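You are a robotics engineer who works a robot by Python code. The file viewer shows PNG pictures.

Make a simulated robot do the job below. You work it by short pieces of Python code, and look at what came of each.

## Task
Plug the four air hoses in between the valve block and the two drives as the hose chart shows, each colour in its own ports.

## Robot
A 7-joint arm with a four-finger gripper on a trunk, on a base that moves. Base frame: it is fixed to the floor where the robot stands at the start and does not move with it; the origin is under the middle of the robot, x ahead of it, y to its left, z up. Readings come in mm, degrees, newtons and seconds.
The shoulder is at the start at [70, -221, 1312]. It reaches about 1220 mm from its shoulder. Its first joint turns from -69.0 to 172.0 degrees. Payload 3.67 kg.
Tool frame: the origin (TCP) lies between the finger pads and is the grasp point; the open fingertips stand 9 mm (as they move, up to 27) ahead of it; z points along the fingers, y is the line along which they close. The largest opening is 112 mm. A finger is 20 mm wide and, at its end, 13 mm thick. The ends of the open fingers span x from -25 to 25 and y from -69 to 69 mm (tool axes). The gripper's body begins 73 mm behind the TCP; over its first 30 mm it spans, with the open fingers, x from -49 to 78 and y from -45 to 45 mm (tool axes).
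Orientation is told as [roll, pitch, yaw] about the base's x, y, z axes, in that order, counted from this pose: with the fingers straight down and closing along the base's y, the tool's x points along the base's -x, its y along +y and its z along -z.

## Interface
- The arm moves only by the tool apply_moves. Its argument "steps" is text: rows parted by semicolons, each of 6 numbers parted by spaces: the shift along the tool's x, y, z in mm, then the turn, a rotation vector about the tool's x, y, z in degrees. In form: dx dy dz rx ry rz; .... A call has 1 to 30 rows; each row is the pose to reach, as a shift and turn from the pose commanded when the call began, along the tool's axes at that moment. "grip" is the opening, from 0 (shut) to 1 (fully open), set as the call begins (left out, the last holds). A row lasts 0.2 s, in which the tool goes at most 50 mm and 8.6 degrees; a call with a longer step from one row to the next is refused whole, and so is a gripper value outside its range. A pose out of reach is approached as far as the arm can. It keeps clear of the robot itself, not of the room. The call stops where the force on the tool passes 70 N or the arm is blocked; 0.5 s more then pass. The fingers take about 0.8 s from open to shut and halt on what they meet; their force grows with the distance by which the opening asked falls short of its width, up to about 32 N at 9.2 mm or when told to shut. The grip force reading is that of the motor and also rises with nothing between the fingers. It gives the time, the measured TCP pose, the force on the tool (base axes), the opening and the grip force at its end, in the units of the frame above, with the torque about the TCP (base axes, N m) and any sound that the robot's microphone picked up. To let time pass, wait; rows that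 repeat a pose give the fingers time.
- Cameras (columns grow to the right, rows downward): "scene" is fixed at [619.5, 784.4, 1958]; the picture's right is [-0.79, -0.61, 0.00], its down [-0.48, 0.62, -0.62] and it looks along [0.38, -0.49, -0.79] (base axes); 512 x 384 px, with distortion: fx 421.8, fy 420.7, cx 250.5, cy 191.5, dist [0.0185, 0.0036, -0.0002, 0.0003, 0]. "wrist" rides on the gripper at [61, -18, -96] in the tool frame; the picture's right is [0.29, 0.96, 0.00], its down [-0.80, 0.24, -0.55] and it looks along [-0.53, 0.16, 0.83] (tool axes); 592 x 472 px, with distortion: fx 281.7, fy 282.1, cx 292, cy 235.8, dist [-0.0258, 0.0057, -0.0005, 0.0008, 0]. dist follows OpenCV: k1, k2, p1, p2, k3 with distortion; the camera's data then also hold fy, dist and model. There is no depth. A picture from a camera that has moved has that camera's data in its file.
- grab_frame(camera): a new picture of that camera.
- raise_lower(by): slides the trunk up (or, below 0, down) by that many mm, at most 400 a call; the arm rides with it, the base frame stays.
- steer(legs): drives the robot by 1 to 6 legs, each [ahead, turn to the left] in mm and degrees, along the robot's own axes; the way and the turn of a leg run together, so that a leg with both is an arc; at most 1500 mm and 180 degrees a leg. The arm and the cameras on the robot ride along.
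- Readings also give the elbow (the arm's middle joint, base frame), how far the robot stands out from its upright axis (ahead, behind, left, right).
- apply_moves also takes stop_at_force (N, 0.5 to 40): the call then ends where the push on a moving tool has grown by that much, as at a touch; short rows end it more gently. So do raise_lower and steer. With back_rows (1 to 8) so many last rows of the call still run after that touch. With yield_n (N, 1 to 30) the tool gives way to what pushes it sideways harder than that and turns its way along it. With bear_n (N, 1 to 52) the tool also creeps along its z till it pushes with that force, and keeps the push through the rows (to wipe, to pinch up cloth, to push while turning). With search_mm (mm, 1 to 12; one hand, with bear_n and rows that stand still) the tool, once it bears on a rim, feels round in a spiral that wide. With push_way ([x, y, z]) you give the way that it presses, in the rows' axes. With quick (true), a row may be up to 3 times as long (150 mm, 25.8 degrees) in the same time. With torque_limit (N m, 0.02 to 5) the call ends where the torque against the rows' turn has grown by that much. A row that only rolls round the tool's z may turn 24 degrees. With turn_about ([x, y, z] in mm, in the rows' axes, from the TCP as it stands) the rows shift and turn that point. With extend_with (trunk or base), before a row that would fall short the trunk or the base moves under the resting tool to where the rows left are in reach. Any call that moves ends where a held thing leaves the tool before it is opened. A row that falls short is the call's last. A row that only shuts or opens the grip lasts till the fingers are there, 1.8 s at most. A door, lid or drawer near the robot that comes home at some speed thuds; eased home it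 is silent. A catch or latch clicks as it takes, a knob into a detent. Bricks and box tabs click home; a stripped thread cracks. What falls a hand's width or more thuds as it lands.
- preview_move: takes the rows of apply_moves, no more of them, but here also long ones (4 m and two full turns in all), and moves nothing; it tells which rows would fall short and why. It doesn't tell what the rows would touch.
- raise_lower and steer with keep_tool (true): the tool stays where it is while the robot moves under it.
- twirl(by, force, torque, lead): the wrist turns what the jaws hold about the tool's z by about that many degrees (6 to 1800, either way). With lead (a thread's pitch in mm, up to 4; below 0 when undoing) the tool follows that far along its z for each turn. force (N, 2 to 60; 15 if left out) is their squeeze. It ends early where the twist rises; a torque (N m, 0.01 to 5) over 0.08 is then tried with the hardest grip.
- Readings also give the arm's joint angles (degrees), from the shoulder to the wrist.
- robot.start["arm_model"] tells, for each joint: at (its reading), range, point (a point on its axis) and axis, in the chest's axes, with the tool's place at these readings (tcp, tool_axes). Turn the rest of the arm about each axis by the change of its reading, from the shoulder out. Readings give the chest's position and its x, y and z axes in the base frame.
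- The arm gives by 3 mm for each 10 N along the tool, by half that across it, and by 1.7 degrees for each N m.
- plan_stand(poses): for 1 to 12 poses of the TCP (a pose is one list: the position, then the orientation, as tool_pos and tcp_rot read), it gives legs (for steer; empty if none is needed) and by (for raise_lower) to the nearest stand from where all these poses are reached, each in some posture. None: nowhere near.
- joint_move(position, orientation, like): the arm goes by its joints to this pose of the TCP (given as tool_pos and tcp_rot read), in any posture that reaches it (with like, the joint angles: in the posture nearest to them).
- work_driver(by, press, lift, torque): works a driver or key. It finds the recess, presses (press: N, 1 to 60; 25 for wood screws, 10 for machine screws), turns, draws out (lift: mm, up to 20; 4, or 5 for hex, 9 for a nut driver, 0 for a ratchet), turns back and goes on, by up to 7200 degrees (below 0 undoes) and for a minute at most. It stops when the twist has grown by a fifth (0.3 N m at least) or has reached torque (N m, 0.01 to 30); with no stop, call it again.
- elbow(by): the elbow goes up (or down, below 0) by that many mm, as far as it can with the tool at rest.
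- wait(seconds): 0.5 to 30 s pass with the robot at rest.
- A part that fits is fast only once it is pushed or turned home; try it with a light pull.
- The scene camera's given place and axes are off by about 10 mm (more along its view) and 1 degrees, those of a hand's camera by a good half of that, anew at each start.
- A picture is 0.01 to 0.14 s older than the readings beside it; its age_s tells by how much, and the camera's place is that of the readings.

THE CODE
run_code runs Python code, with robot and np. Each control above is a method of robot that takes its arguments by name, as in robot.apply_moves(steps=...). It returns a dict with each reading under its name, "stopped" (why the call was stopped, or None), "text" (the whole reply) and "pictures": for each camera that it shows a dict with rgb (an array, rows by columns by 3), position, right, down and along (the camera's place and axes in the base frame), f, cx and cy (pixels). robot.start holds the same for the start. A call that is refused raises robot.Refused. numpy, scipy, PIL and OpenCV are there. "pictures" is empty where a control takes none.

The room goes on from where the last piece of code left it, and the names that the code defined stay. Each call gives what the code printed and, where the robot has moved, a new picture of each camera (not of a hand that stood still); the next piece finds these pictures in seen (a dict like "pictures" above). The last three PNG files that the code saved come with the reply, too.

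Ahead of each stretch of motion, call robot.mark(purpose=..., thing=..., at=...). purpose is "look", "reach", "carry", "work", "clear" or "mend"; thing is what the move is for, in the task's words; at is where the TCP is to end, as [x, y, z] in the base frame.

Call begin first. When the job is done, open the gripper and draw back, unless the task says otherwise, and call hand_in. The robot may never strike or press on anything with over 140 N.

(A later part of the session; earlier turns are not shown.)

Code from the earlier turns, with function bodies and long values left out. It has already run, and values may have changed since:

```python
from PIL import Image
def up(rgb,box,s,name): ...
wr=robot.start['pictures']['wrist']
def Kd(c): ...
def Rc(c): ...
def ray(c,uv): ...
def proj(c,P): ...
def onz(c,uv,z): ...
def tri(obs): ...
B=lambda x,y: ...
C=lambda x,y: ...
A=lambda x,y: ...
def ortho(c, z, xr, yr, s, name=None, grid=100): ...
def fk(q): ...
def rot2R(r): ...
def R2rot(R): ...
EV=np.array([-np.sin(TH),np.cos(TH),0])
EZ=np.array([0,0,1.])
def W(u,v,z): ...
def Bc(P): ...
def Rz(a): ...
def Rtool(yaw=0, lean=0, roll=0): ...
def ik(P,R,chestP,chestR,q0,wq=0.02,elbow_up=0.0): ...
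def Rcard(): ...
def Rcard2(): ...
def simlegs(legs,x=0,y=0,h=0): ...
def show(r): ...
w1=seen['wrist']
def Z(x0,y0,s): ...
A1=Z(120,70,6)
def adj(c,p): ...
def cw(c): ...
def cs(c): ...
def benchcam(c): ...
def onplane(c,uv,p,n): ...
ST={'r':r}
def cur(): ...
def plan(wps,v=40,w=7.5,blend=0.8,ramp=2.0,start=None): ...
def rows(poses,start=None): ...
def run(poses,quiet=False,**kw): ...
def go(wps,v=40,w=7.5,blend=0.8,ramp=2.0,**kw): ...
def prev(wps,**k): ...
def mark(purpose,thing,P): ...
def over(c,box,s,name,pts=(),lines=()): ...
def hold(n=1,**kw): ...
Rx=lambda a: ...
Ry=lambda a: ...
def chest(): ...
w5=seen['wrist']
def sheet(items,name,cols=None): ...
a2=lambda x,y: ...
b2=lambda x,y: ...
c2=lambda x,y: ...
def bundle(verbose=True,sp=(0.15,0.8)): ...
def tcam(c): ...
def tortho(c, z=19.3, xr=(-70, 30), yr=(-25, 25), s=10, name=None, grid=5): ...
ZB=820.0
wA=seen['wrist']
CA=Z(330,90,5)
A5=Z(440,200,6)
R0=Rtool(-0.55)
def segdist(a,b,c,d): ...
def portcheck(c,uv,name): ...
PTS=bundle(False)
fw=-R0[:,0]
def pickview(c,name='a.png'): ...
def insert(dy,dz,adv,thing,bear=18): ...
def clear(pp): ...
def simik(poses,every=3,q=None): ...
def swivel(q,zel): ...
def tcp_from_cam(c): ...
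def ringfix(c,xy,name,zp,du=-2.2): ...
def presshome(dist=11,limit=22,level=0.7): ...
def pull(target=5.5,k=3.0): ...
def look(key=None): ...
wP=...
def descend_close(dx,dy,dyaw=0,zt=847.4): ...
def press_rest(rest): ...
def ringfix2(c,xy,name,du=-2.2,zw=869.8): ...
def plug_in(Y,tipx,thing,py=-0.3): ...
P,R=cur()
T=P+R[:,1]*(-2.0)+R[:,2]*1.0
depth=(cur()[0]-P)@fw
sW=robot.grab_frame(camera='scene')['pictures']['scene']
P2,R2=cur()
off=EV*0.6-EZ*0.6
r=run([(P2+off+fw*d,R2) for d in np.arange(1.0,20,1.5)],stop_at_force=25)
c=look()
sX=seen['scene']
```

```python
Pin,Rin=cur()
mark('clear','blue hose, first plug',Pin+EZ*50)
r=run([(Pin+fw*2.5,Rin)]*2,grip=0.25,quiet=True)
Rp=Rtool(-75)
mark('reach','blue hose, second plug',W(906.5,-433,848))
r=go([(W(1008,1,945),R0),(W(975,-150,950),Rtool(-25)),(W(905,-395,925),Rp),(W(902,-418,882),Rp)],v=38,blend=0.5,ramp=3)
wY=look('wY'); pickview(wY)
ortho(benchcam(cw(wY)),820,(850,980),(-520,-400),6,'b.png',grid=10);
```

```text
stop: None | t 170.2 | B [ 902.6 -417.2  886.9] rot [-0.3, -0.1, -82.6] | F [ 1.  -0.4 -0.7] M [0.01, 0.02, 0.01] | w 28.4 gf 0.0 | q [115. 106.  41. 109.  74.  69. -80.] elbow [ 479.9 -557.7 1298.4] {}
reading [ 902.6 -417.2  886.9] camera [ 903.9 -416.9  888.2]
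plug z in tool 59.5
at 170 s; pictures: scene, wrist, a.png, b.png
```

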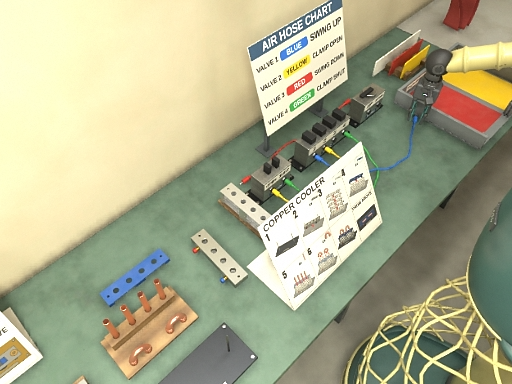

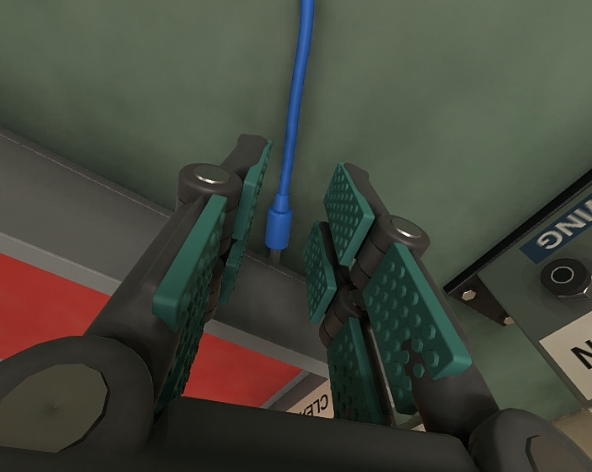

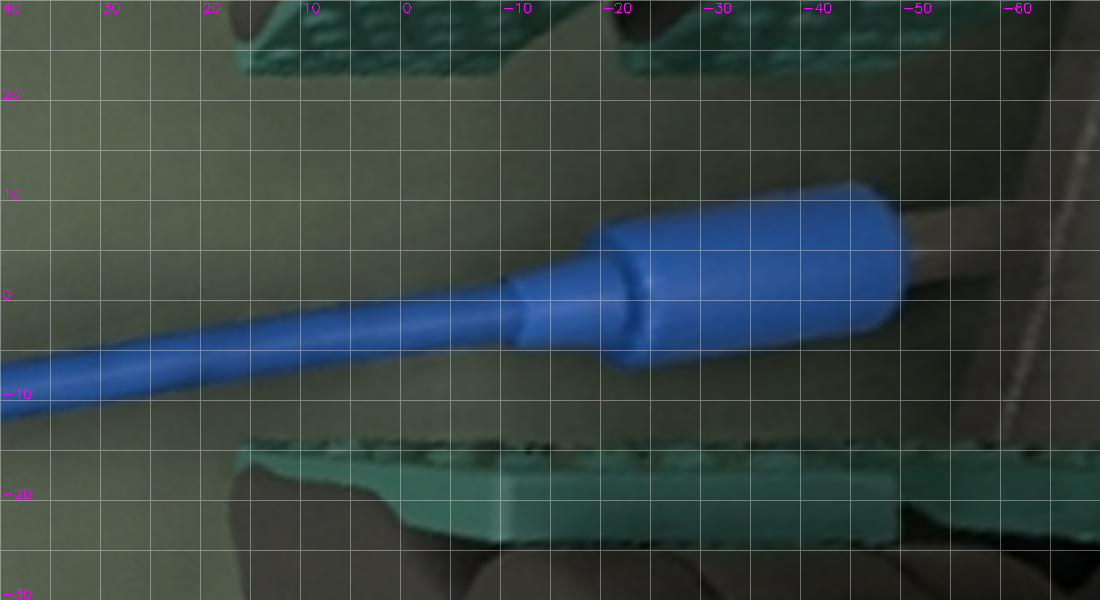

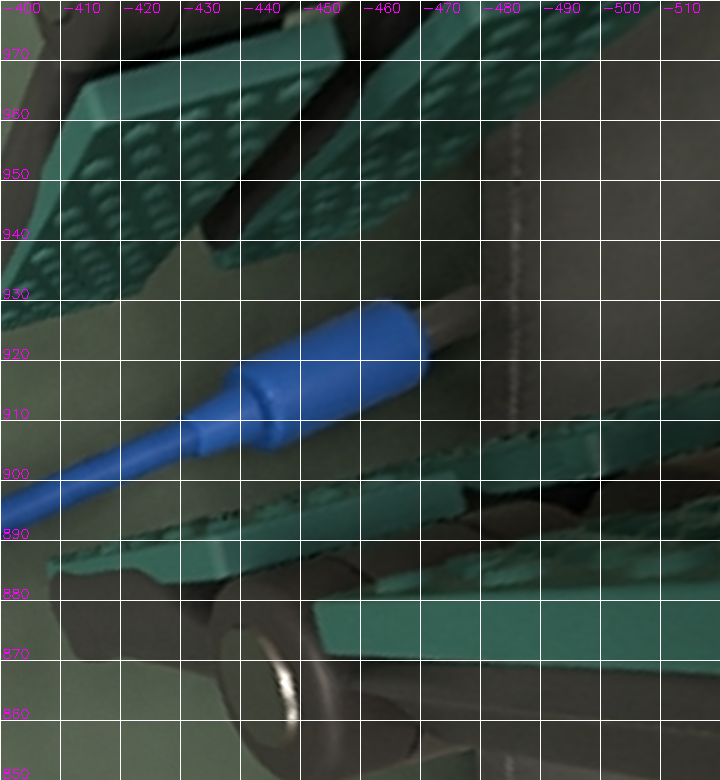

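```python
ST['r']['tool_pos']=list((np.array(ST['r']['tool_pos'])+tcp_from_cam(wY)[0])/2)
wZ=descend_close(-17.5,1.3,4.5)
if 13.5<ST['r']['width']<16:
    P,R=cur(); V=Bc(PTS['UP'])
    mark('carry','blue hose, second plug to SWING UP',W(1010,V[1],890))
    r=go([(P+W(-3,25,35),R),(W(945,-345,895),Rtool(-20)),(W(984,V[1],869.5+ST['zp']),R0)],v=26,blend=0.6,ramp=3)
    wa=look('wa'); tortho(wa,z=20.3,xr=(-80,20),name='a.png')
```

```text
stop: None | t 171.6 | B [ 906.8 -432.7  847.8] rot [-0.1, 0.0, -78.1] | F [0.4 1.  7.7] M [0.03, -0.18, 0.11] | w 28.4 gf 0.0 | q [115. 103.  35. 103.  76.  62. -86.] elbow [ 506.1 -555.2 1307.8] {}
stop: None | t 172.5 | B [ 906.  -431.5  846.7] rot [0.0, 0.0, -78.1] | F [-0.3 -1.4  4.7] M [-0.01, 0.07, 0.03] | w 14.5 gf 31.9 | q [115. 103.  34. 102.  77.  61. -87.] elbow [ 509.1 -556.7 1311.1] {}
plug z in tool 19.850000000000023
stop: None | t 176.4 | B [ 987.  -316.8  885.1] rot [-0.1, 0.4, -8.3] | F [-0.  -0.6  0.4] M [0.0, -0.02, 0.01] | w 14.5 gf 31.4 | q [ 113.   86.   34.  104.   83.   58. -143.] elbow [ 640.6 -521.2 1367.6] {}
reading [ 987.  -316.8  885.1] camera [ 987.9 -315.9  885.8]
at 176 s; pictures: scene, wrist, b.png, a.png
```

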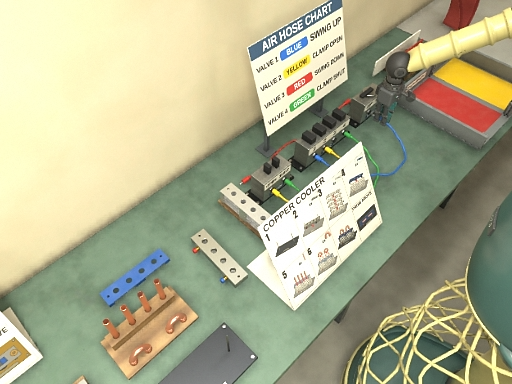

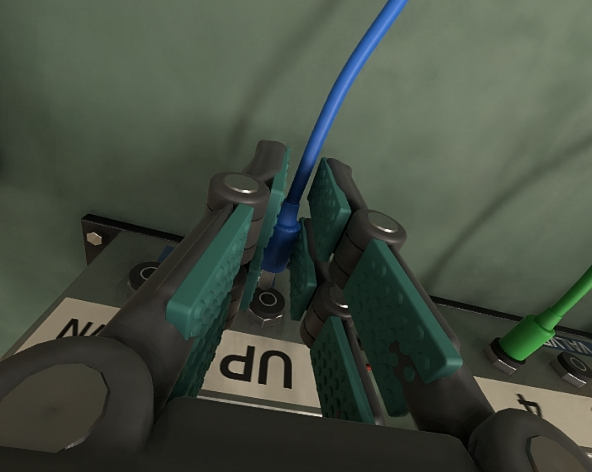

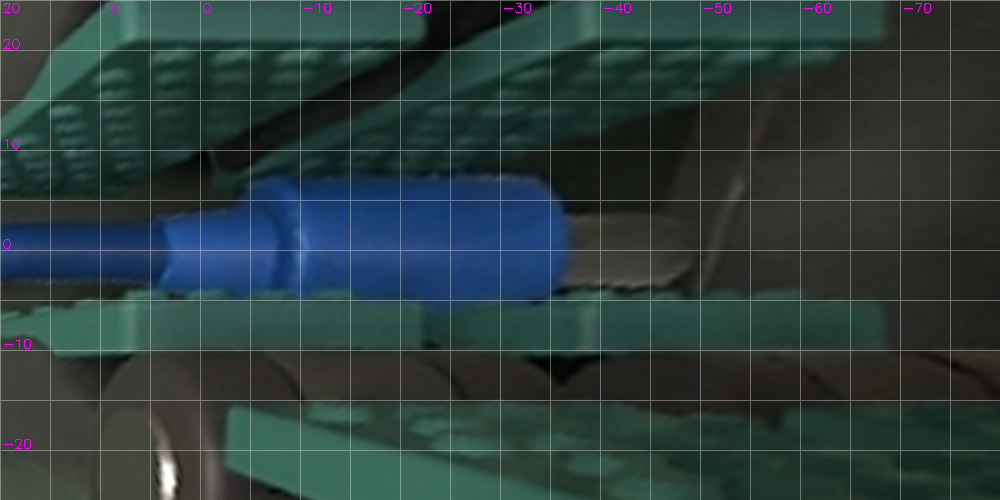

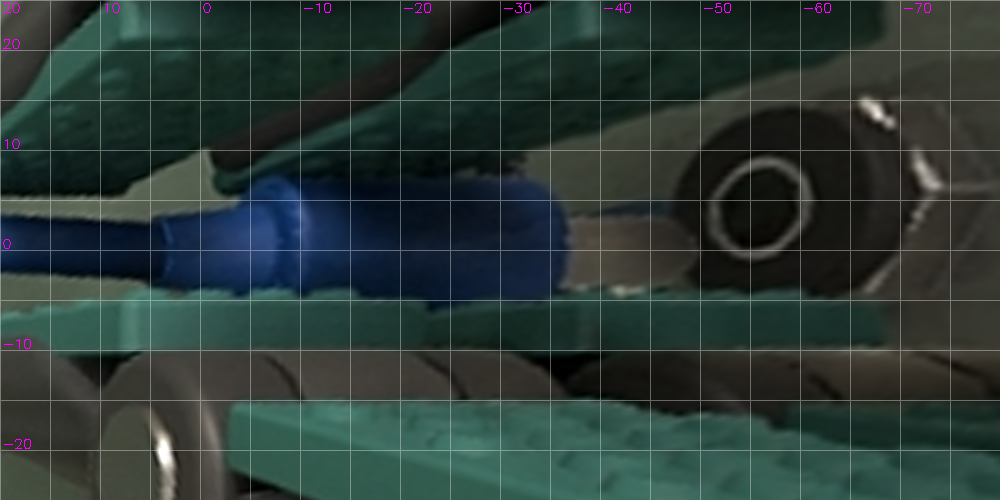

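```python
ST['zp']=19.2
def line_up(Y,tipx,thing,py=-0.2,gap=2.5):
    P,R=cur(); m=np.array([tipx,py,ST['zp']]); M=P+R@Y
    mark('work',thing,M+fw*15-R0@m)
    T=M-fw*gap-R0@m
    r=run([((P+T)/2,R0),(T,R0),(T,R0)])
    c=look(); tortho(c,z=20.3,xr=(-80,20),name='a.png'); return c
Y=ringfix2(wa,(-56.1,4.3),'UP')
wb=line_up(Y,-46.2,'blue hose, second plug into SWING UP')
```

```text
by depth [-51.3   3.5  15.7] by height [-50.9   3.4  15.3] world [1038.5 -313.5  869.6]
stop: None | t 178.0 | B [ 988.9 -313.2  887.7] rot [0.3, 0.1, -8.3] | F [-0.8  0.2  0.6] M [0.0, -0.01, -0.03] | w 14.5 gf 31.7 | q [ 113.   86.   34.  104.   83.   58. -143.] elbow [ 643.6 -521.1 1372.2] {}
reading [ 988.9 -313.2  887.7] camera [ 989.7 -311.5  889.2]
at 178 s; pictures: scene, wrist, a.png
```

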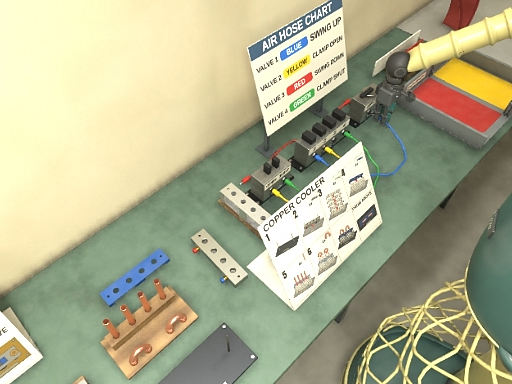

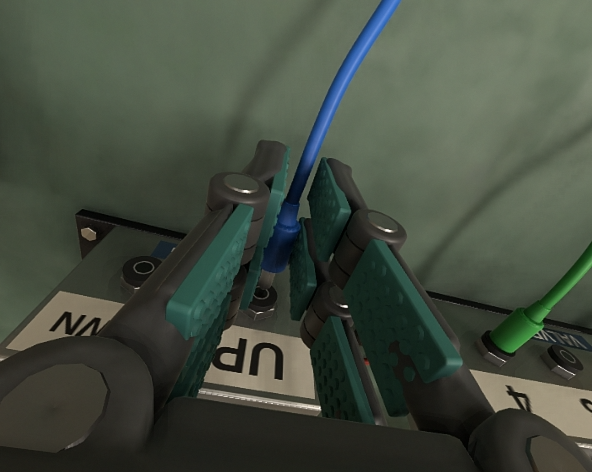

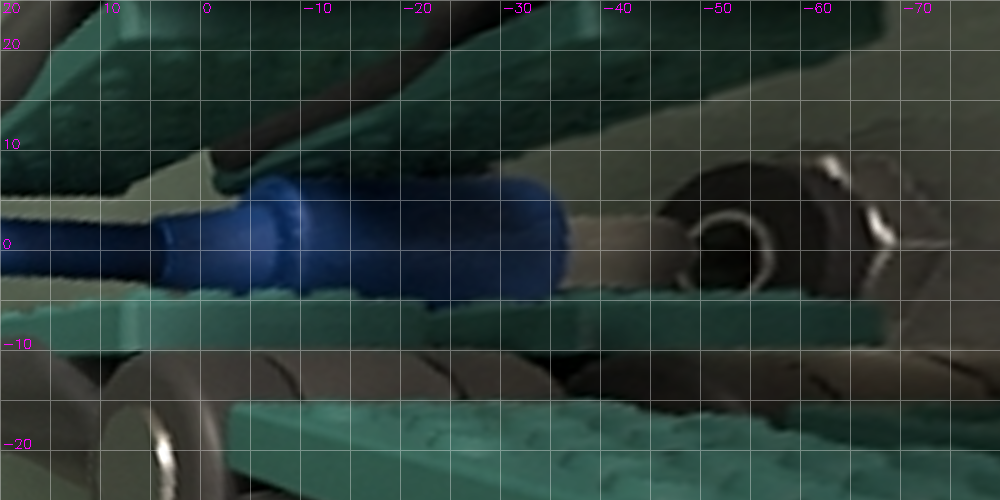

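```python
def push_in(Y,tipx,py=-0.2):
    P,R=cur(); m=np.array([tipx,py,ST['zp']]); dlt=Y-m; gap=-dlt[0]
    T=P+R[:,1]*dlt[1]+R[:,2]*dlt[2]
    r=run([(T+fw*d,R) for d in [0.3]+list(np.arange(1.2,gap+7.5,1.4))],stop_at_force=12)
    depth=(cur()[0]-P)@fw-gap; print('gap',round(gap,1),'depth',round(depth,1))
    if r['stopped'] or depth<2.5:
        c=look(); tortho(c,z=20.3,xr=(-80,20),name='a.png'); return r
    r=press_rest(15-depth)
    if r.get('heard')=='snap': pull(7,2.6)
    return r
Y=ringfix2(wb,(-52.5,-0.7),'UP',zw=869.6)
r=push_in(Y,-46.2)
```

```text
by depth [-49.5  -1.1  17.3] by height [-51.   -0.9  18.8] world [1039.5 -313.8  870.3]
stop: None | t 180.2 | B [ 998.  -314.1  889.3] rot [0.2, 0.1, -7.9] | F [-5.1  5.7 -1.3] M [0.13, 0.09, 0.26] | w 14.5 gf 31.9 | q [ 113.   85.   34.  103.   84.   57. -144.] elbow [ 650.4 -515.8 1374.2] {}
gap 4.0 depth 5.1
stop: None | t 182.6 | B [1008.  -313.   889.6] rot [0.1, 0.7, -7.9] | F [-22.1   6.7   0. ] M [0.21, 0.33, 0.17] | w 14.5 gf 31.9 | q [ 112.   83.   34.  101.   87.   57. -145.] elbow [ 666.4 -512.6 1380. ] {'heard': 'snap'}
went 10.0
reading [1008.  -313.   889.6] camera [1007.9 -312.6  889.8]
stop: None | t 184.2 | B [1007.4 -313.5  889.5] rot [0.2, -0.1, -7.9] | F [ 5.1  5.1 -3.3] M [0.09, 0.06, 0.15] | w 14.5 gf 32.0 | q [ 112.   84.   34.  102.   85.   56. -145.] elbow [ 660.  -512.  1380.3] {}
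back 11.2 pull [ 4.1  4.8 -2.7] moved -0.6353589219773376
at 184 s; pictures: scene, wrist, a.png, b.png
```

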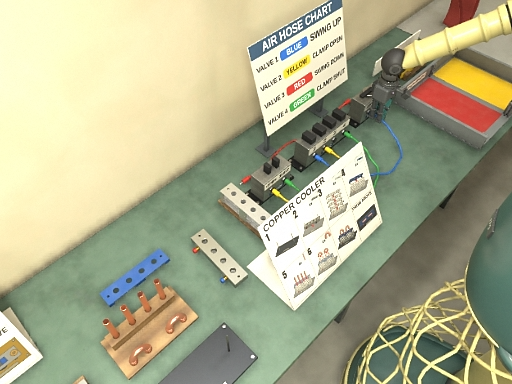

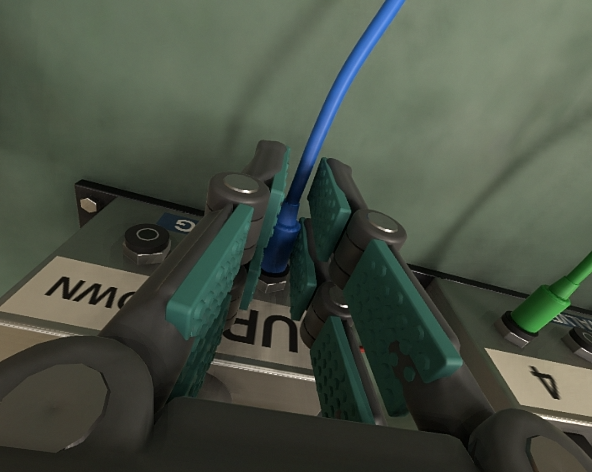

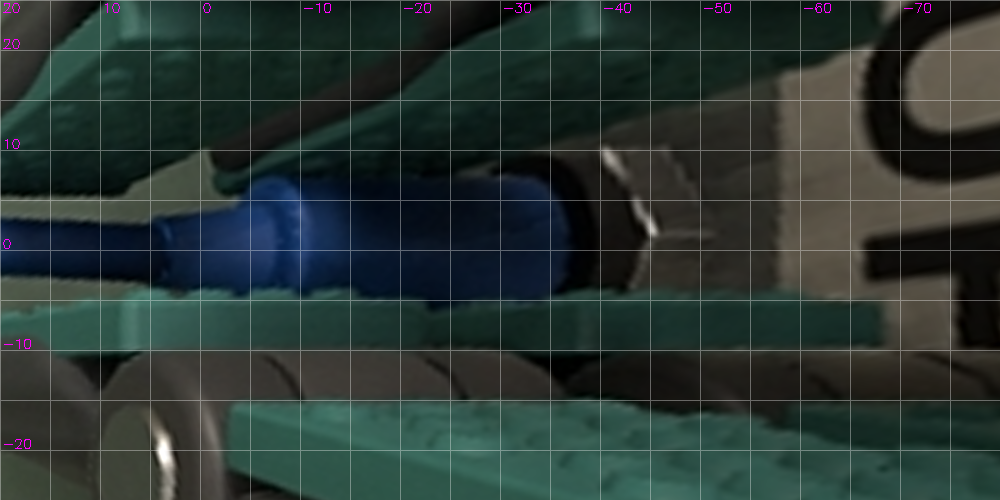

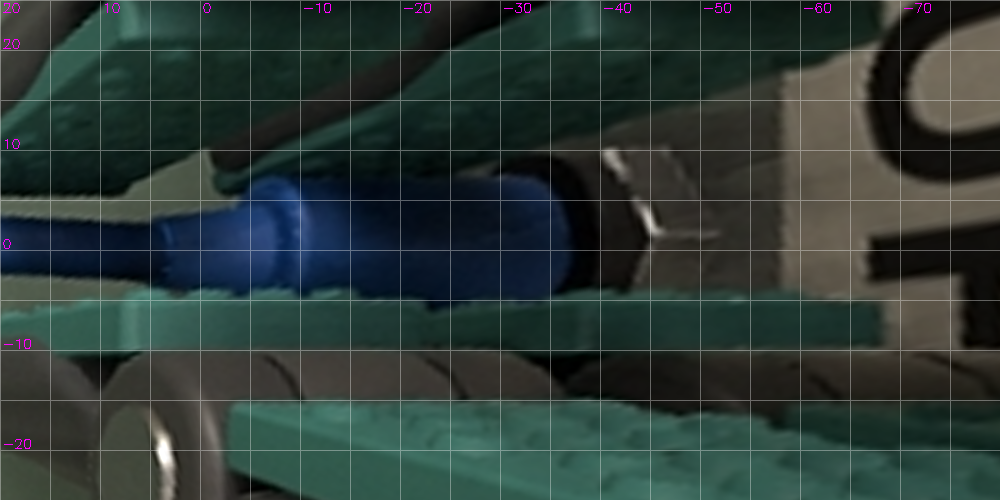

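```python
print('solenoid top',Bc(tri([(cw(wr),C(817,710)),(cw(w1),A1(1014,868))])[0]),Bc(tri([(cw(wr),C(872,722)),(cw(w1),A1(1103,912))])[0]))
print('clamp jaw top',Bc(tri([(cw(w5),A5(780,1076)),(cw(wA),CA(847,513))])[0]))
sY=seen['scene']; ortho(benchcam(cs(sY)),826,(650,1100),(-520,60),2,'a.png',grid=50)
Rr=Rtool(-90.5,0,2)
wpsR=[(W(1003,-313,965),R0),(W(1025,-100,1030),Rtool(-25)),(W(1075,235,1035),Rtool(-80)),(W(1165,220,985),Rr),(W(1166,213,885),Rr)]
prev(wpsR,v=40,blend=0.6,ramp=3); q=simik(plan(wpsR+[(W(1164,211.5,848),Rr)],v=40,blend=0.6,ramp=3))
```

```text
solenoid top [1061.3 -172.1  944.2] [1060.6 -147.6  944. ]
clamp jaw top [1079.   167.9  942.3]
25 rows: every row is in reach
[1007. -313.  896.] [ 113.   84.   34.  102.   85.   57. -145.] 0.0 [ 656. -515. 1379.] (197, 373)
[1006. -288.  971.] [ 119.   88.   39.  107.   84.   68. -140.] 0.0 [ 629. -527. 1373.] (253, 364)
[1017. -176. 1007.] [ 118.   78.   40.  112.   87.   67. -114.] 0.0 [ 702. -488. 1416.] (279, 290)
[1031.  -60. 1030.] [115.  65.  44. 113.  91.  65. -88.] 0.0 [ 784. -419. 1456.] (275, 244)
[1049.   59. 1032.] [111.  52.  48. 109.  94.  62. -60.] 0.0 [ 859. -324. 1477.] (197, 237)
[1066.  177. 1034.] [108.  39.  52. 102.  99.  61. -36.] 0.0 [ 911. -217. 1484.] (174, 251)
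[1128.  226. 1005.] [102.  32.  53.  88. 104.  61. -27.] 0.0 [ 935. -149. 1454.] (134, 282)
[1166.  215.  908.] [ 94.  29.  53.  78. 105.  58. -30.] 0.0 [ 946. -122. 1387.] (77, 247)
[1164.  212.  848.] [ 89.  27.  52.  74. 104.  54. -31.] 0.0 [ 947. -109. 1350.] (64, 216)
at 184 s; pictures: scene, wrist, a.png
```

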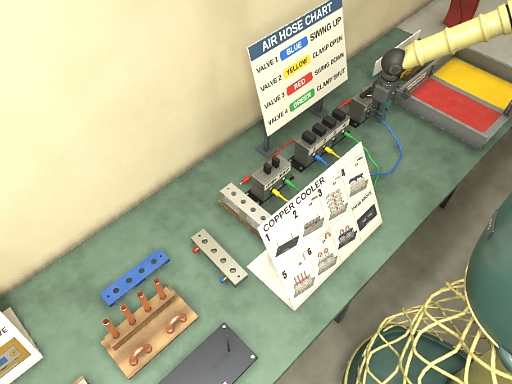

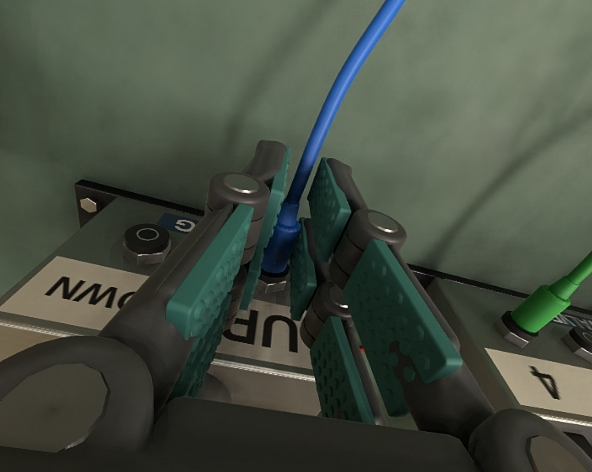

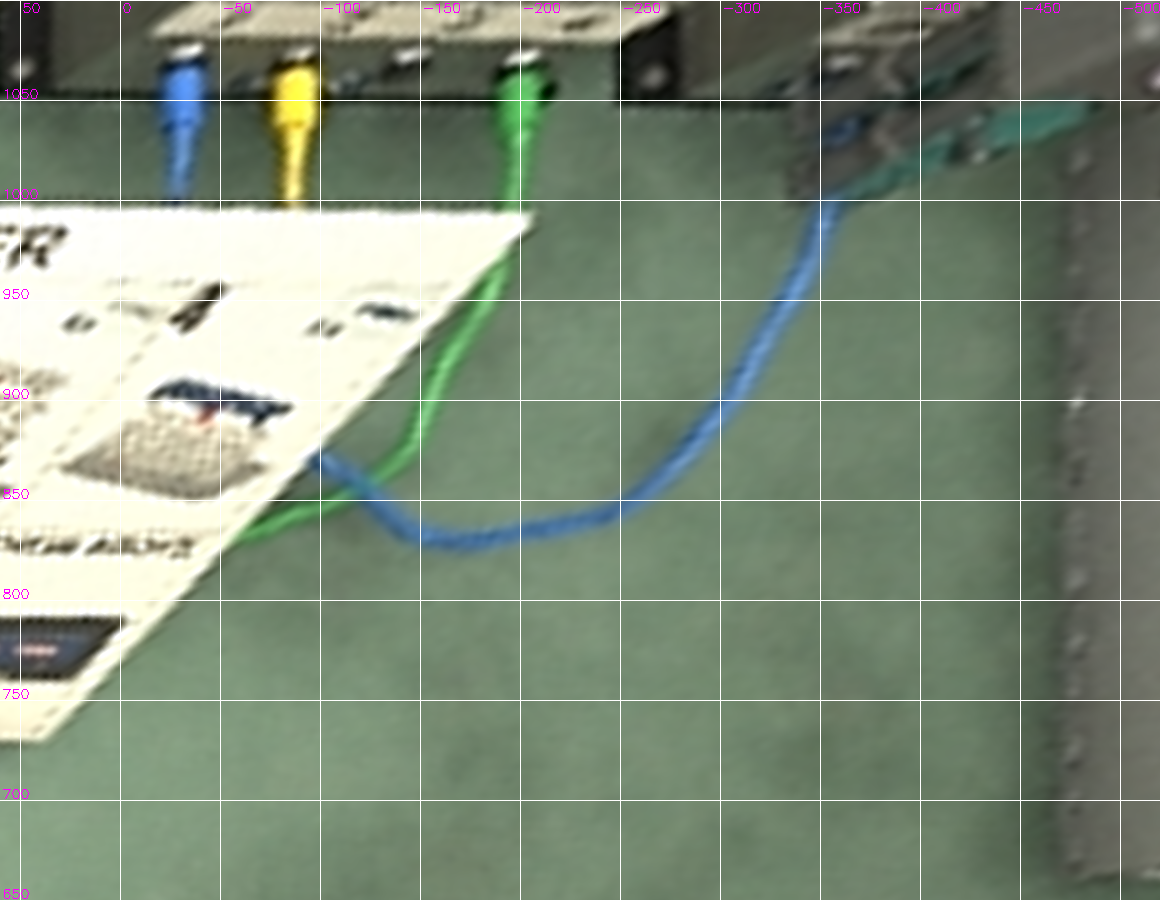

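```python
Rr=Rtool(-90.5)
Pin,Rin=cur()
mark('clear','blue hose, second plug',Pin+EZ*70)
r=run([(Pin+fw*1.5+EV*1.0,Rin)]*2,grip=0.28,quiet=True)
wpsR=[(W(1003,-313,965),R0),(W(1025,-100,1030),Rtool(-25)),(W(1075,240,1035),Rtool(-80)),(W(1165,228,990),Rr),(W(1167,218,890),Rr)]
mark('reach','red hose, first plug',W(1165,211.5,848))
r=go(wpsR,v=40,blend=0.6,ramp=3.5)
wc=look('wc')
P,R=cur(); tortho(wc,z=P[2]-(ZB+7.4),xr=(-50,60),yr=(-30,30),name='a.png')
q=np.array(ST['r']['joint angles']); cP,cR=chest(); print(clear(fk(q)[1]@cR.T+cP))
```

```text
stop: None | t 191.6 | B [1169.2  218.1  888.5] rot [0.0, -0.4, -98.5] | F [ 0.3 -0.1 -0.8] M [0.02, 0.02, 0.0] | w 30.9 gf 0.2 | q [ 93.  27.  51.  77. 103.  55. -28.] elbow [ 948.5 -109.4 1381.6] {}
reading [1169.2  218.1  888.5] camera [1168.6  219.3  890.7]
(80, 238)
at 192 s; pictures: scene, wrist, a.png
```

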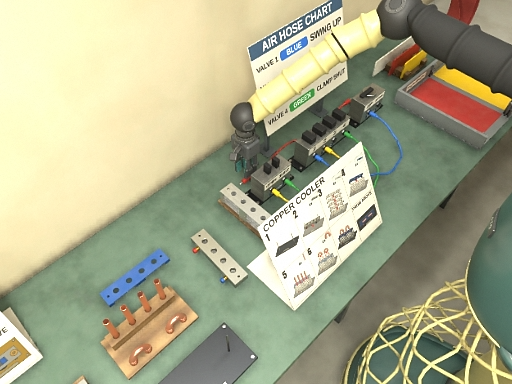

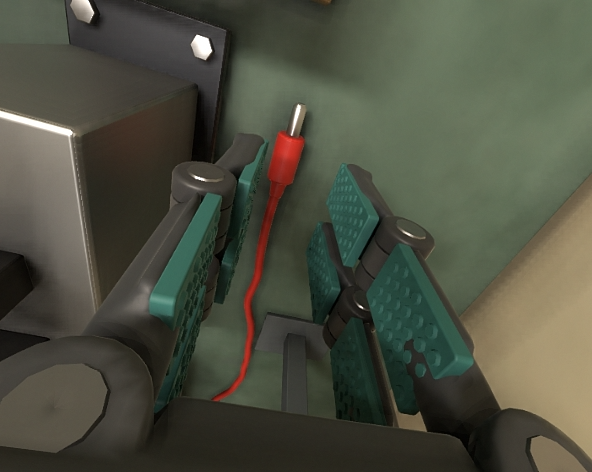

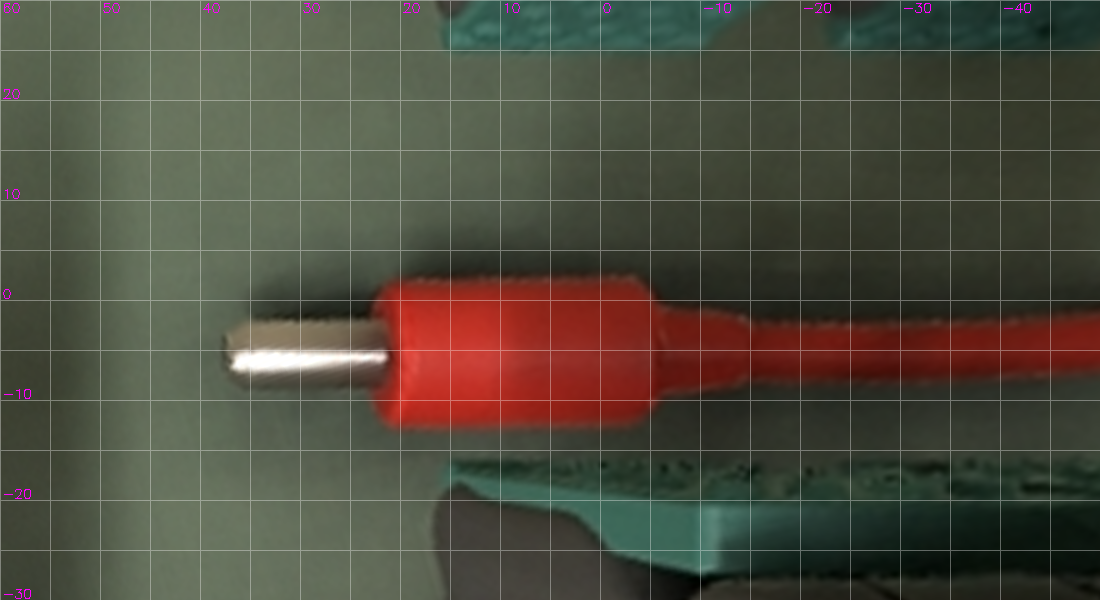

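```python
ST['r']['tool_pos']=list((np.array(ST['r']['tool_pos'])+tcp_from_cam(wc)[0])/2)
wd=descend_close(-6.5,-3.8,0.3,zt=847.3)
tortho(wd,z=ST['zp'],xr=(-30,70),name='b.png')
q=np.array(ST['r']['joint angles']); cP,cR=chest(); print(clear(fk(q)[1]@cR.T+cP))
wpsL=[(W(1166,245,925),Rr),(W(1163,320,1020),Rr),(W(1160,345,1200),Rr),(W(1158,345,1420),Rtool(-95)),(W(1115,270,1535),Rtool(-135,0,0))]
prev(wpsL,v=40,blend=1.0,ramp=5); q=simik(plan(wpsL,v=40,blend=1.0,ramp=5))
wps2=[(W(1085,60,1530),Rtool(-180)),(W(985,-320,1460),Rtool(-205)),(W(960,-340,1370),Rtool(-205)),(W(970,-220,1110),Rtool(-195)),(W(984,-108,955),Rtool(-180.55)),(W(984,-105,895),Rtool(-180.55))]
simik(plan(wps2,v=45,blend=1.0,ramp=3.5,start=wpsL[-1]),q=q);
```

```text
stop: None | t 193.1 | B [1163.3  214.   846.9] rot [-0.1, -0.2, -98.2] | F [-0.5 -0.7  3. ] M [0.06, -0.06, -0.03] | w 30.9 gf 0.2 | q [ 90.  26.  51.  75. 102.  52. -28.] elbow [ 949.2 -106.3 1358.5] {}
stop: None | t 194.1 | B [1164.7  212.9  846.2] rot [0.3, -0.1, -98.1] | F [-1.3  0.8  3.1] M [0.04, 0.06, -0.01] | w 14.9 gf 31.9 | q [ 90.  27.  50.  75. 102.  52. -28.] elbow [ 947.7 -105.3 1357.6] {}
plug z in tool 19.2
(71, 214)
26 rows: every row is in reach
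[1165.  214.  850.] [ 90.  26.  51.  75. 102.  52. -28.] 0.0 [ 946. -104. 1358.] (72, 216)
[1165.  238.  903.] [ 94.  26.  52.  77. 104.  56. -27.] 0.0 [ 947.  -99. 1389.] (97, 243)
[1164.  299.  997.] [ 99.  23.  55.  77. 107.  62. -25.] 0.0 [ 946.  -71. 1437.] (152, 294)
[1162.  332. 1106.] [105.  22.  58.  77. 111.  68. -25.] 0.0 [ 937.  -61. 1492.] (202, 362)
[1160.  344. 1223.] [112.  21.  61.  76. 115.  76. -25.] 0.0 [ 921.  -61. 1547.] (274, 438)
[1159.  345. 1340.] [118.  21.  63.  73. 120.  84. -25.] 0.0 [ 902.  -60. 1598.] (358, 469)
[1150.  331. 1438.] [124.  20.  64.  70. 124.  90. -18.] 0.0 [ 878.  -66. 1642.] (434, 495)
[1128.  292. 1501.] [130.  23.  62.  73. 127.  92.   1.] 0.0 [ 850.  -99. 1682.] (488, 517)
[1116.  271. 1533.] [133.  24.  60.  74. 129.  94.  11.] 0.0 [ 833. -114. 1701.] (516, 526)
[1115.  270. 1535.] [133.  24.  60.  74. 130.  94.  12.] 0.0 [ 832. -115. 1702.] (518, 527)
[1114.  265. 1535.] [134.  25.  60.  74. 130.  94.  13.] 0.0 [ 831. -120. 1703.] (518, 527)
[1104.  192. 1533.] [138.  31.  56.  81. 130.  93.  27.] 0.0 [ 807. -184. 1710.] (512, 537)
[1088.   88. 1530.] [145.  40.  49.  88. 129.  92.  44.] 0.0 [ 766. -267. 1709.] (511, 545)
[1061.  -31. 1513.] [153.  51.  43.  96. 125.  94.  53.] 0.0 [ 716. -362. 1678.] (528, 549)
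[1028. -156. 1490.] [162.  64.  37. 101. 118. 100.  57.] 0.0 [ 662. -451. 1609.] (572, 550)
[ 995. -279. 1463.] [167.  79.  39. 102. 107. 112.  59.] 6.8 [ 628. -514. 1490.] (631, 549)
[ 966. -329. 1373.] [ 68.  94. 136. 109. 100. 112.  58.] 0.2 [ 577. -544. 1409.] (629, 549)
[ 965. -286. 1253.] [ 62.  96. 127. 116.  97.  97.  58.] 0.0 [ 565. -548. 1412.] (525, 514)
[ 969. -229. 1134.] [ 57.  92. 120. 119.  89.  86.  60.] 0.0 [ 601. -537. 1387.] (414, 390)
[ 978. -158. 1023.] [ 52.  83. 115. 118.  80.  81.  59.] 0.0 [ 661. -510. 1330.] (314, 270)
[ 984. -109.  919.] [ 47.  74. 110. 114.  71.  76.  58.] 0.0 [ 702. -476. 1272.] (230, 186)
[ 984. -105.  895.] [ 46.  73. 110. 112.  70.  74.  58.] 0.0 [ 706. -470. 1261.] (213, 177)
at 194 s; pictures: scene, wrist, b.png
```

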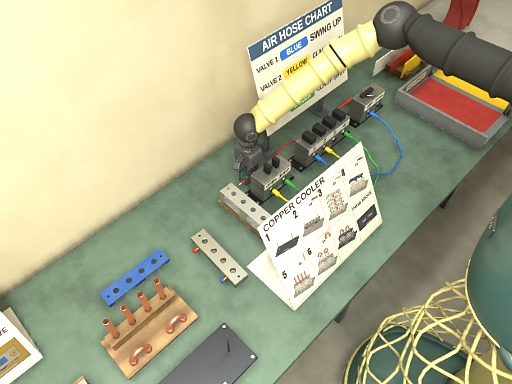

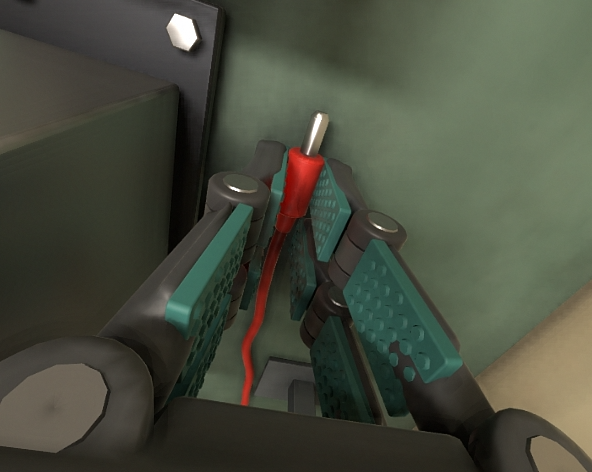

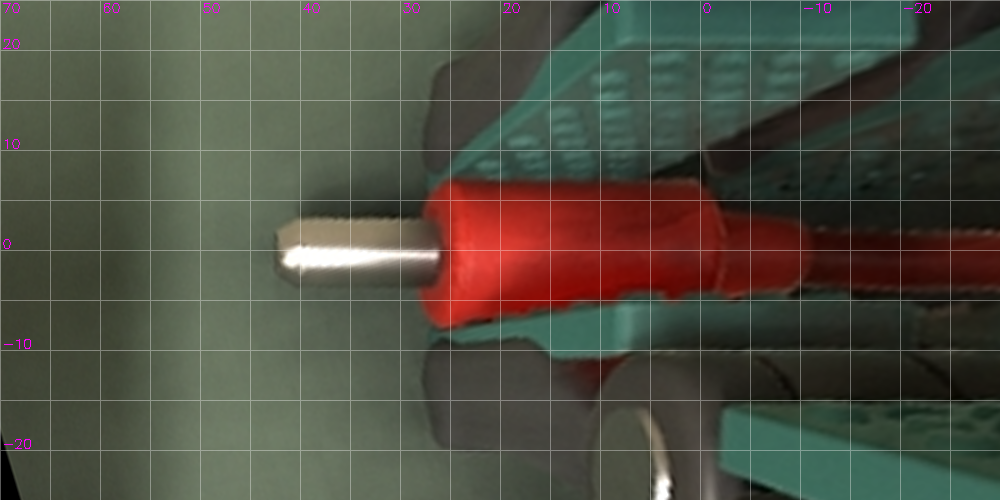

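```python
V=Bc(PTS['V3'])
mark('carry','red hose, first plug to VALVE 3',W(1014,V[1],889))
wpsL=[(W(1166,245,925),Rr),(W(1163,320,1020),Rr),(W(1160,345,1200),Rr),(W(1158,345,1420),Rtool(-95)),(W(1120,280,1540),Rtool(-130,-5,0))]
r=go(wpsL,v=38,blend=1.0,ramp=5)
sZ=robot.grab_frame(camera='scene')['pictures']['scene']; Image.fromarray(sZ['rgb']).resize((1024,768)).save('b.png')
Rv=Rtool(-180.55)
wps2=[(W(1090,60,1540),Rtool(-175,-10)),(W(1015,-305,1465),Rtool(-200,-6)),(W(995,-325,1370),Rtool(-200)),(W(985,-210,1110),Rtool(-193)),(W(984,-108,960),Rv),(W(986,V[1],900),Rv)]
pl=plan(wps2,v=47,blend=1.0,ramp=3.5); print(len(pl)); prev(wps2,v=47,blend=1.0,ramp=3.5); simik(pl);
```

```text
stop: None | t 199.8 | B [1121.1  282.3 1541.2] rot [-0.3, 4.5, -137.5] | F [ 0.4  0.5 -0.2] M [0.04, -0.01, 0.01] | w 14.9 gf 32.4 | q [133.  25.  62.  74. 128.  90.   8.] elbow [ 833.9 -117.5 1698.5] {}
31
31 rows: every row is in reach
[1120.  277. 1541.] [133.  25.  62.  75. 128.  90.   9.] 0.0 [ 832. -125. 1697.] (522, 525)
[1109.  199. 1541.] [139.  33.  58.  83. 126.  88.  23.] 0.0 [ 803. -198. 1706.] (522, 536)
[1094.   89. 1539.] [147.  42.  51.  92. 123.  87.  42.] 0.0 [ 754. -286. 1704.] (527, 545)
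[1070.  -38. 1520.] [154.  53.  44.  99. 118.  91.  51.] 0.0 [ 705. -380. 1665.] (543, 548)
[1042. -173. 1492.] [163.  66.  38. 102. 111.  98.  53.] 0.0 [ 655. -464. 1587.] (583, 548)
[1014. -292. 1449.] [167.  81.  40. 103. 101. 111.  54.] 0.0 [ 625. -518. 1470.] (630, 547)
[ 994. -304. 1330.] [166.  92.  36. 108.  95. 111.  54.] 0.0 [ 608. -534. 1376.] (576, 542)
[ 989. -250. 1201.] [159.  93.  28. 115.  91.  98.  56.] 0.0 [ 605. -534. 1358.] (468, 457)
[ 985. -186. 1077.] [144.  81.  21. 118.  90.  74.  59.] 0.0 [ 656. -510. 1434.] (356, 326)
[ 985. -118.  957.] [122.  66.  25. 116.  87.  53.  62.] 0.0 [ 765. -432. 1470.] (256, 208)
[ 986. -106.  900.] [114.  61.  26. 113.  84.  47.  64.] 0.0 [ 801. -401. 1454.] (215, 180)
at 201 s; pictures: scene, wrist, b.png
```

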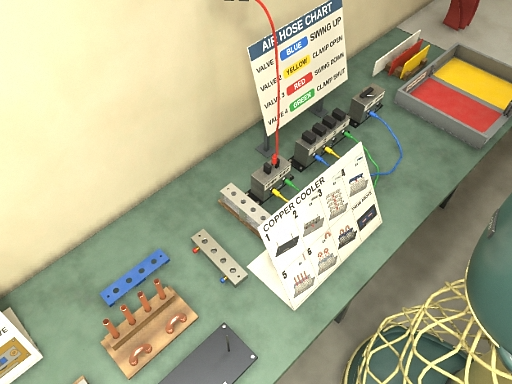

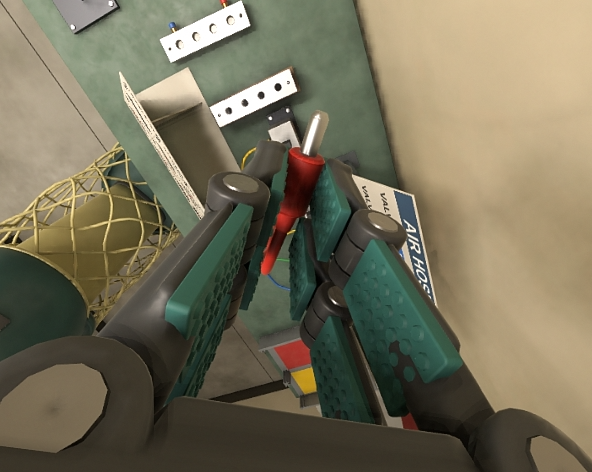

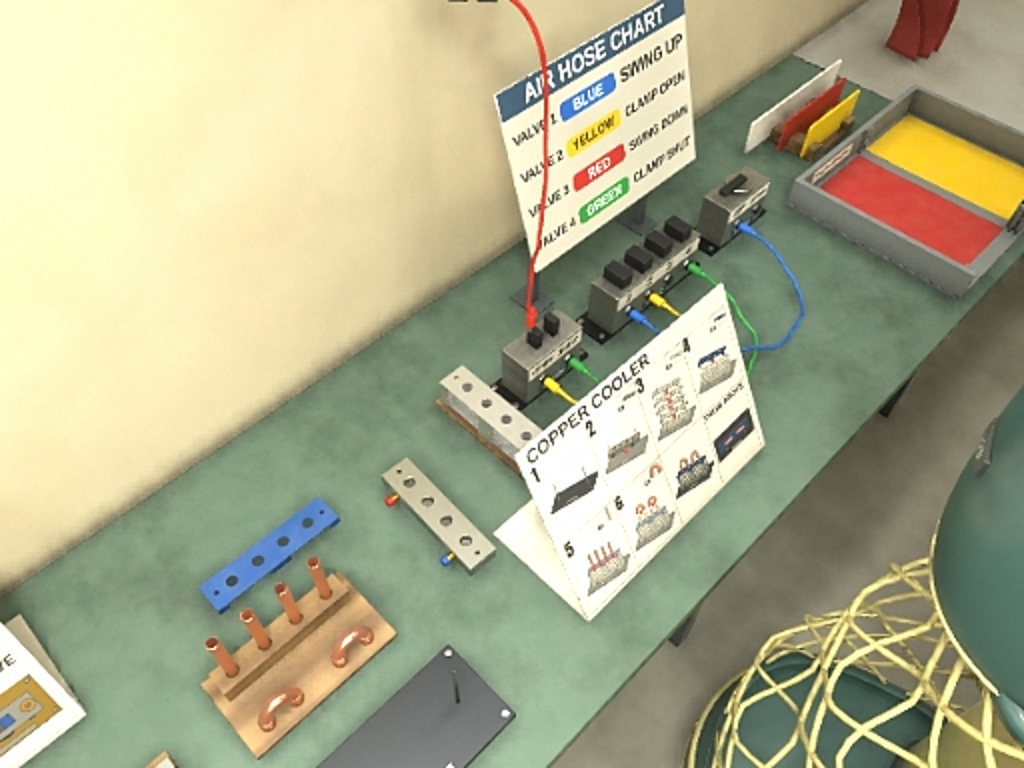

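```python
wps2[-1]=(W(986,V[1],912),Rv)
pl=plan(wps2,v=47.5,blend=1.0,ramp=3.2); print(len(pl)); assert len(pl)<=30
r=run(pl)
we=look('we'); P,R=cur(); tortho(we,z=P[2]-869.7,xr=(-10,90),name='a.png')
tortho(we,z=19.2,xr=(-10,90),name='b.png');
```

```text
31
Traceback (most recent call last):
  File "code78", line 3, in <module>
    pl=plan(wps2,v=47.5,blend=1.0,ramp=3.2); print(len(pl)); assert len(pl)<=30
                                                                    ^^^^^^^^^^^
AssertionError
at 201 s; pictures: none, as the robot has not moved
```

```python
wps2=[(W(1090,60,1540),Rtool(-165,-10)),(W(1015,-305,1465),Rtool(-200,-6)),(W(995,-325,1370),Rtool(-200)),(W(985,-210,1110),Rtool(-193)),(W(984,-108,965),Rv),(W(986,V[1],915),Rv)]
pl=plan(wps2,v=47.5,blend=1.0,ramp=3.2); print(len(pl))
if len(pl)<=30:
    r=run(pl)
    we=look('we'); P,R=cur(); tortho(we,z=P[2]-869.7,xr=(-10,90),name='a.png')
    tortho(we,z=19.2,xr=(-10,90),name='b.png');
```

```text
29
stop: None | t 209.2 | B [ 989.  -104.7  912.3] rot [-0.1, 0.2, 171.6] | F [-0.3  0.3 -0.5] M [0.0, -0.02, -0.05] | w 14.9 gf 32.0 | q [112.  65.  32. 113.  83.  51.  64.] elbow [ 786.7 -420.6 1439.2] {}
reading [ 989.  -104.7  912.3] camera [ 990.3 -104.   912.6]
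at 209 s; pictures: scene, wrist, a.png, b.png
```

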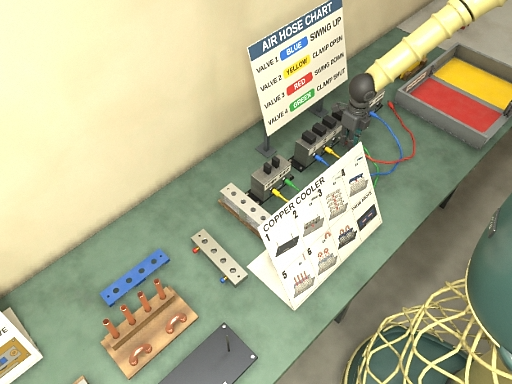

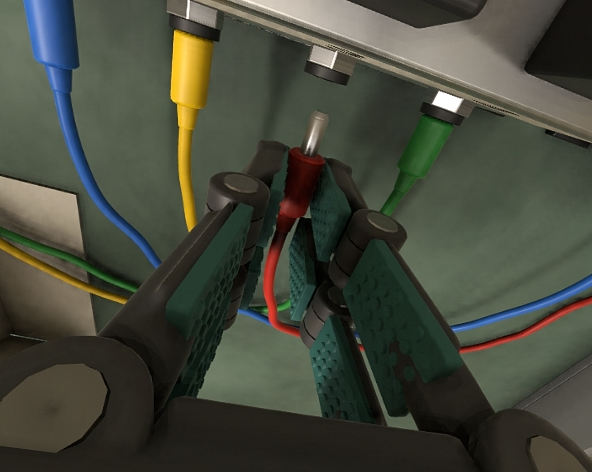

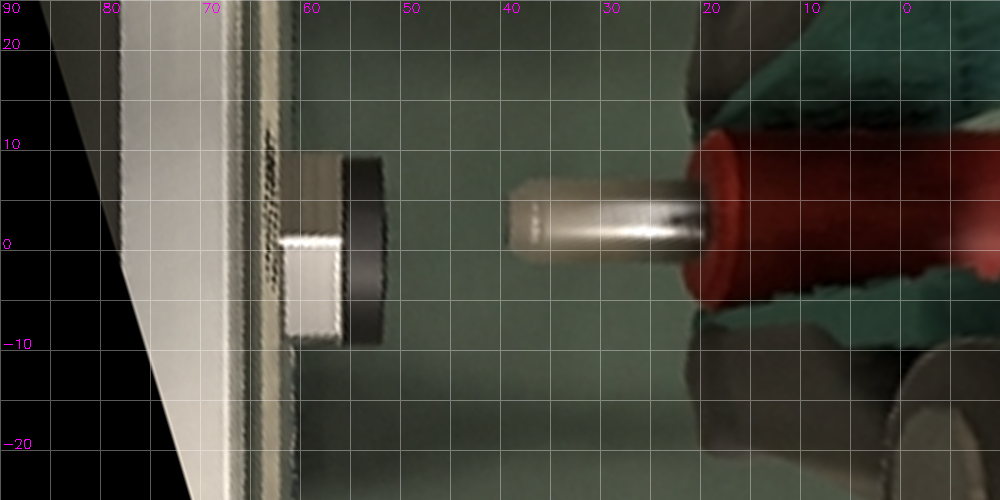

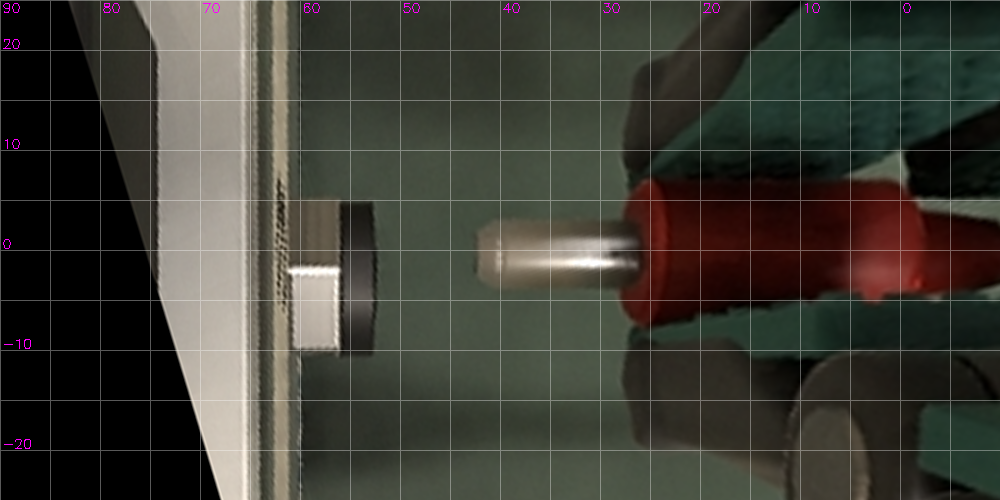

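```python
P,R=cur(); Pc,_=tcp_from_cam(we)
T=P+R[:,0]*6.7+R[:,1]*0.3; T[2]=P[2]-((P[2]+Pc[2])/2-889.0)
mark('work','red hose, first plug into VALVE 3',T+fw*17.5)
r=run([(P+(T-P)*a,Rv) for a in (0.25,0.6,0.87,1,1)])
wf=look('wf'); tortho(wf,z=19.2,xr=(-10,90),name='a.png')
sA2=robot.grab_frame(camera='scene')['pictures']['scene']; ortho(benchcam(cs(sA2)),827,(700,1100),(-520,-100),3,'b.png',grid=50);
```

```text
stop: None | t 210.3 | B [ 996.8 -107.   888.4] rot [-0.1, 0.2, 171.6] | F [-0.2 -0.8 -0.3] M [-0.01, 0.0, 0.02] | w 14.9 gf 32.1 | q [109.  63.  32. 111.  83.  48.  64.] elbow [ 803.  -408.8 1431.8] {}
reading [ 996.8 -107.   888.4] camera [ 996.8 -104.6  889.7]
at 210 s; pictures: scene, wrist, a.png, b.png
```

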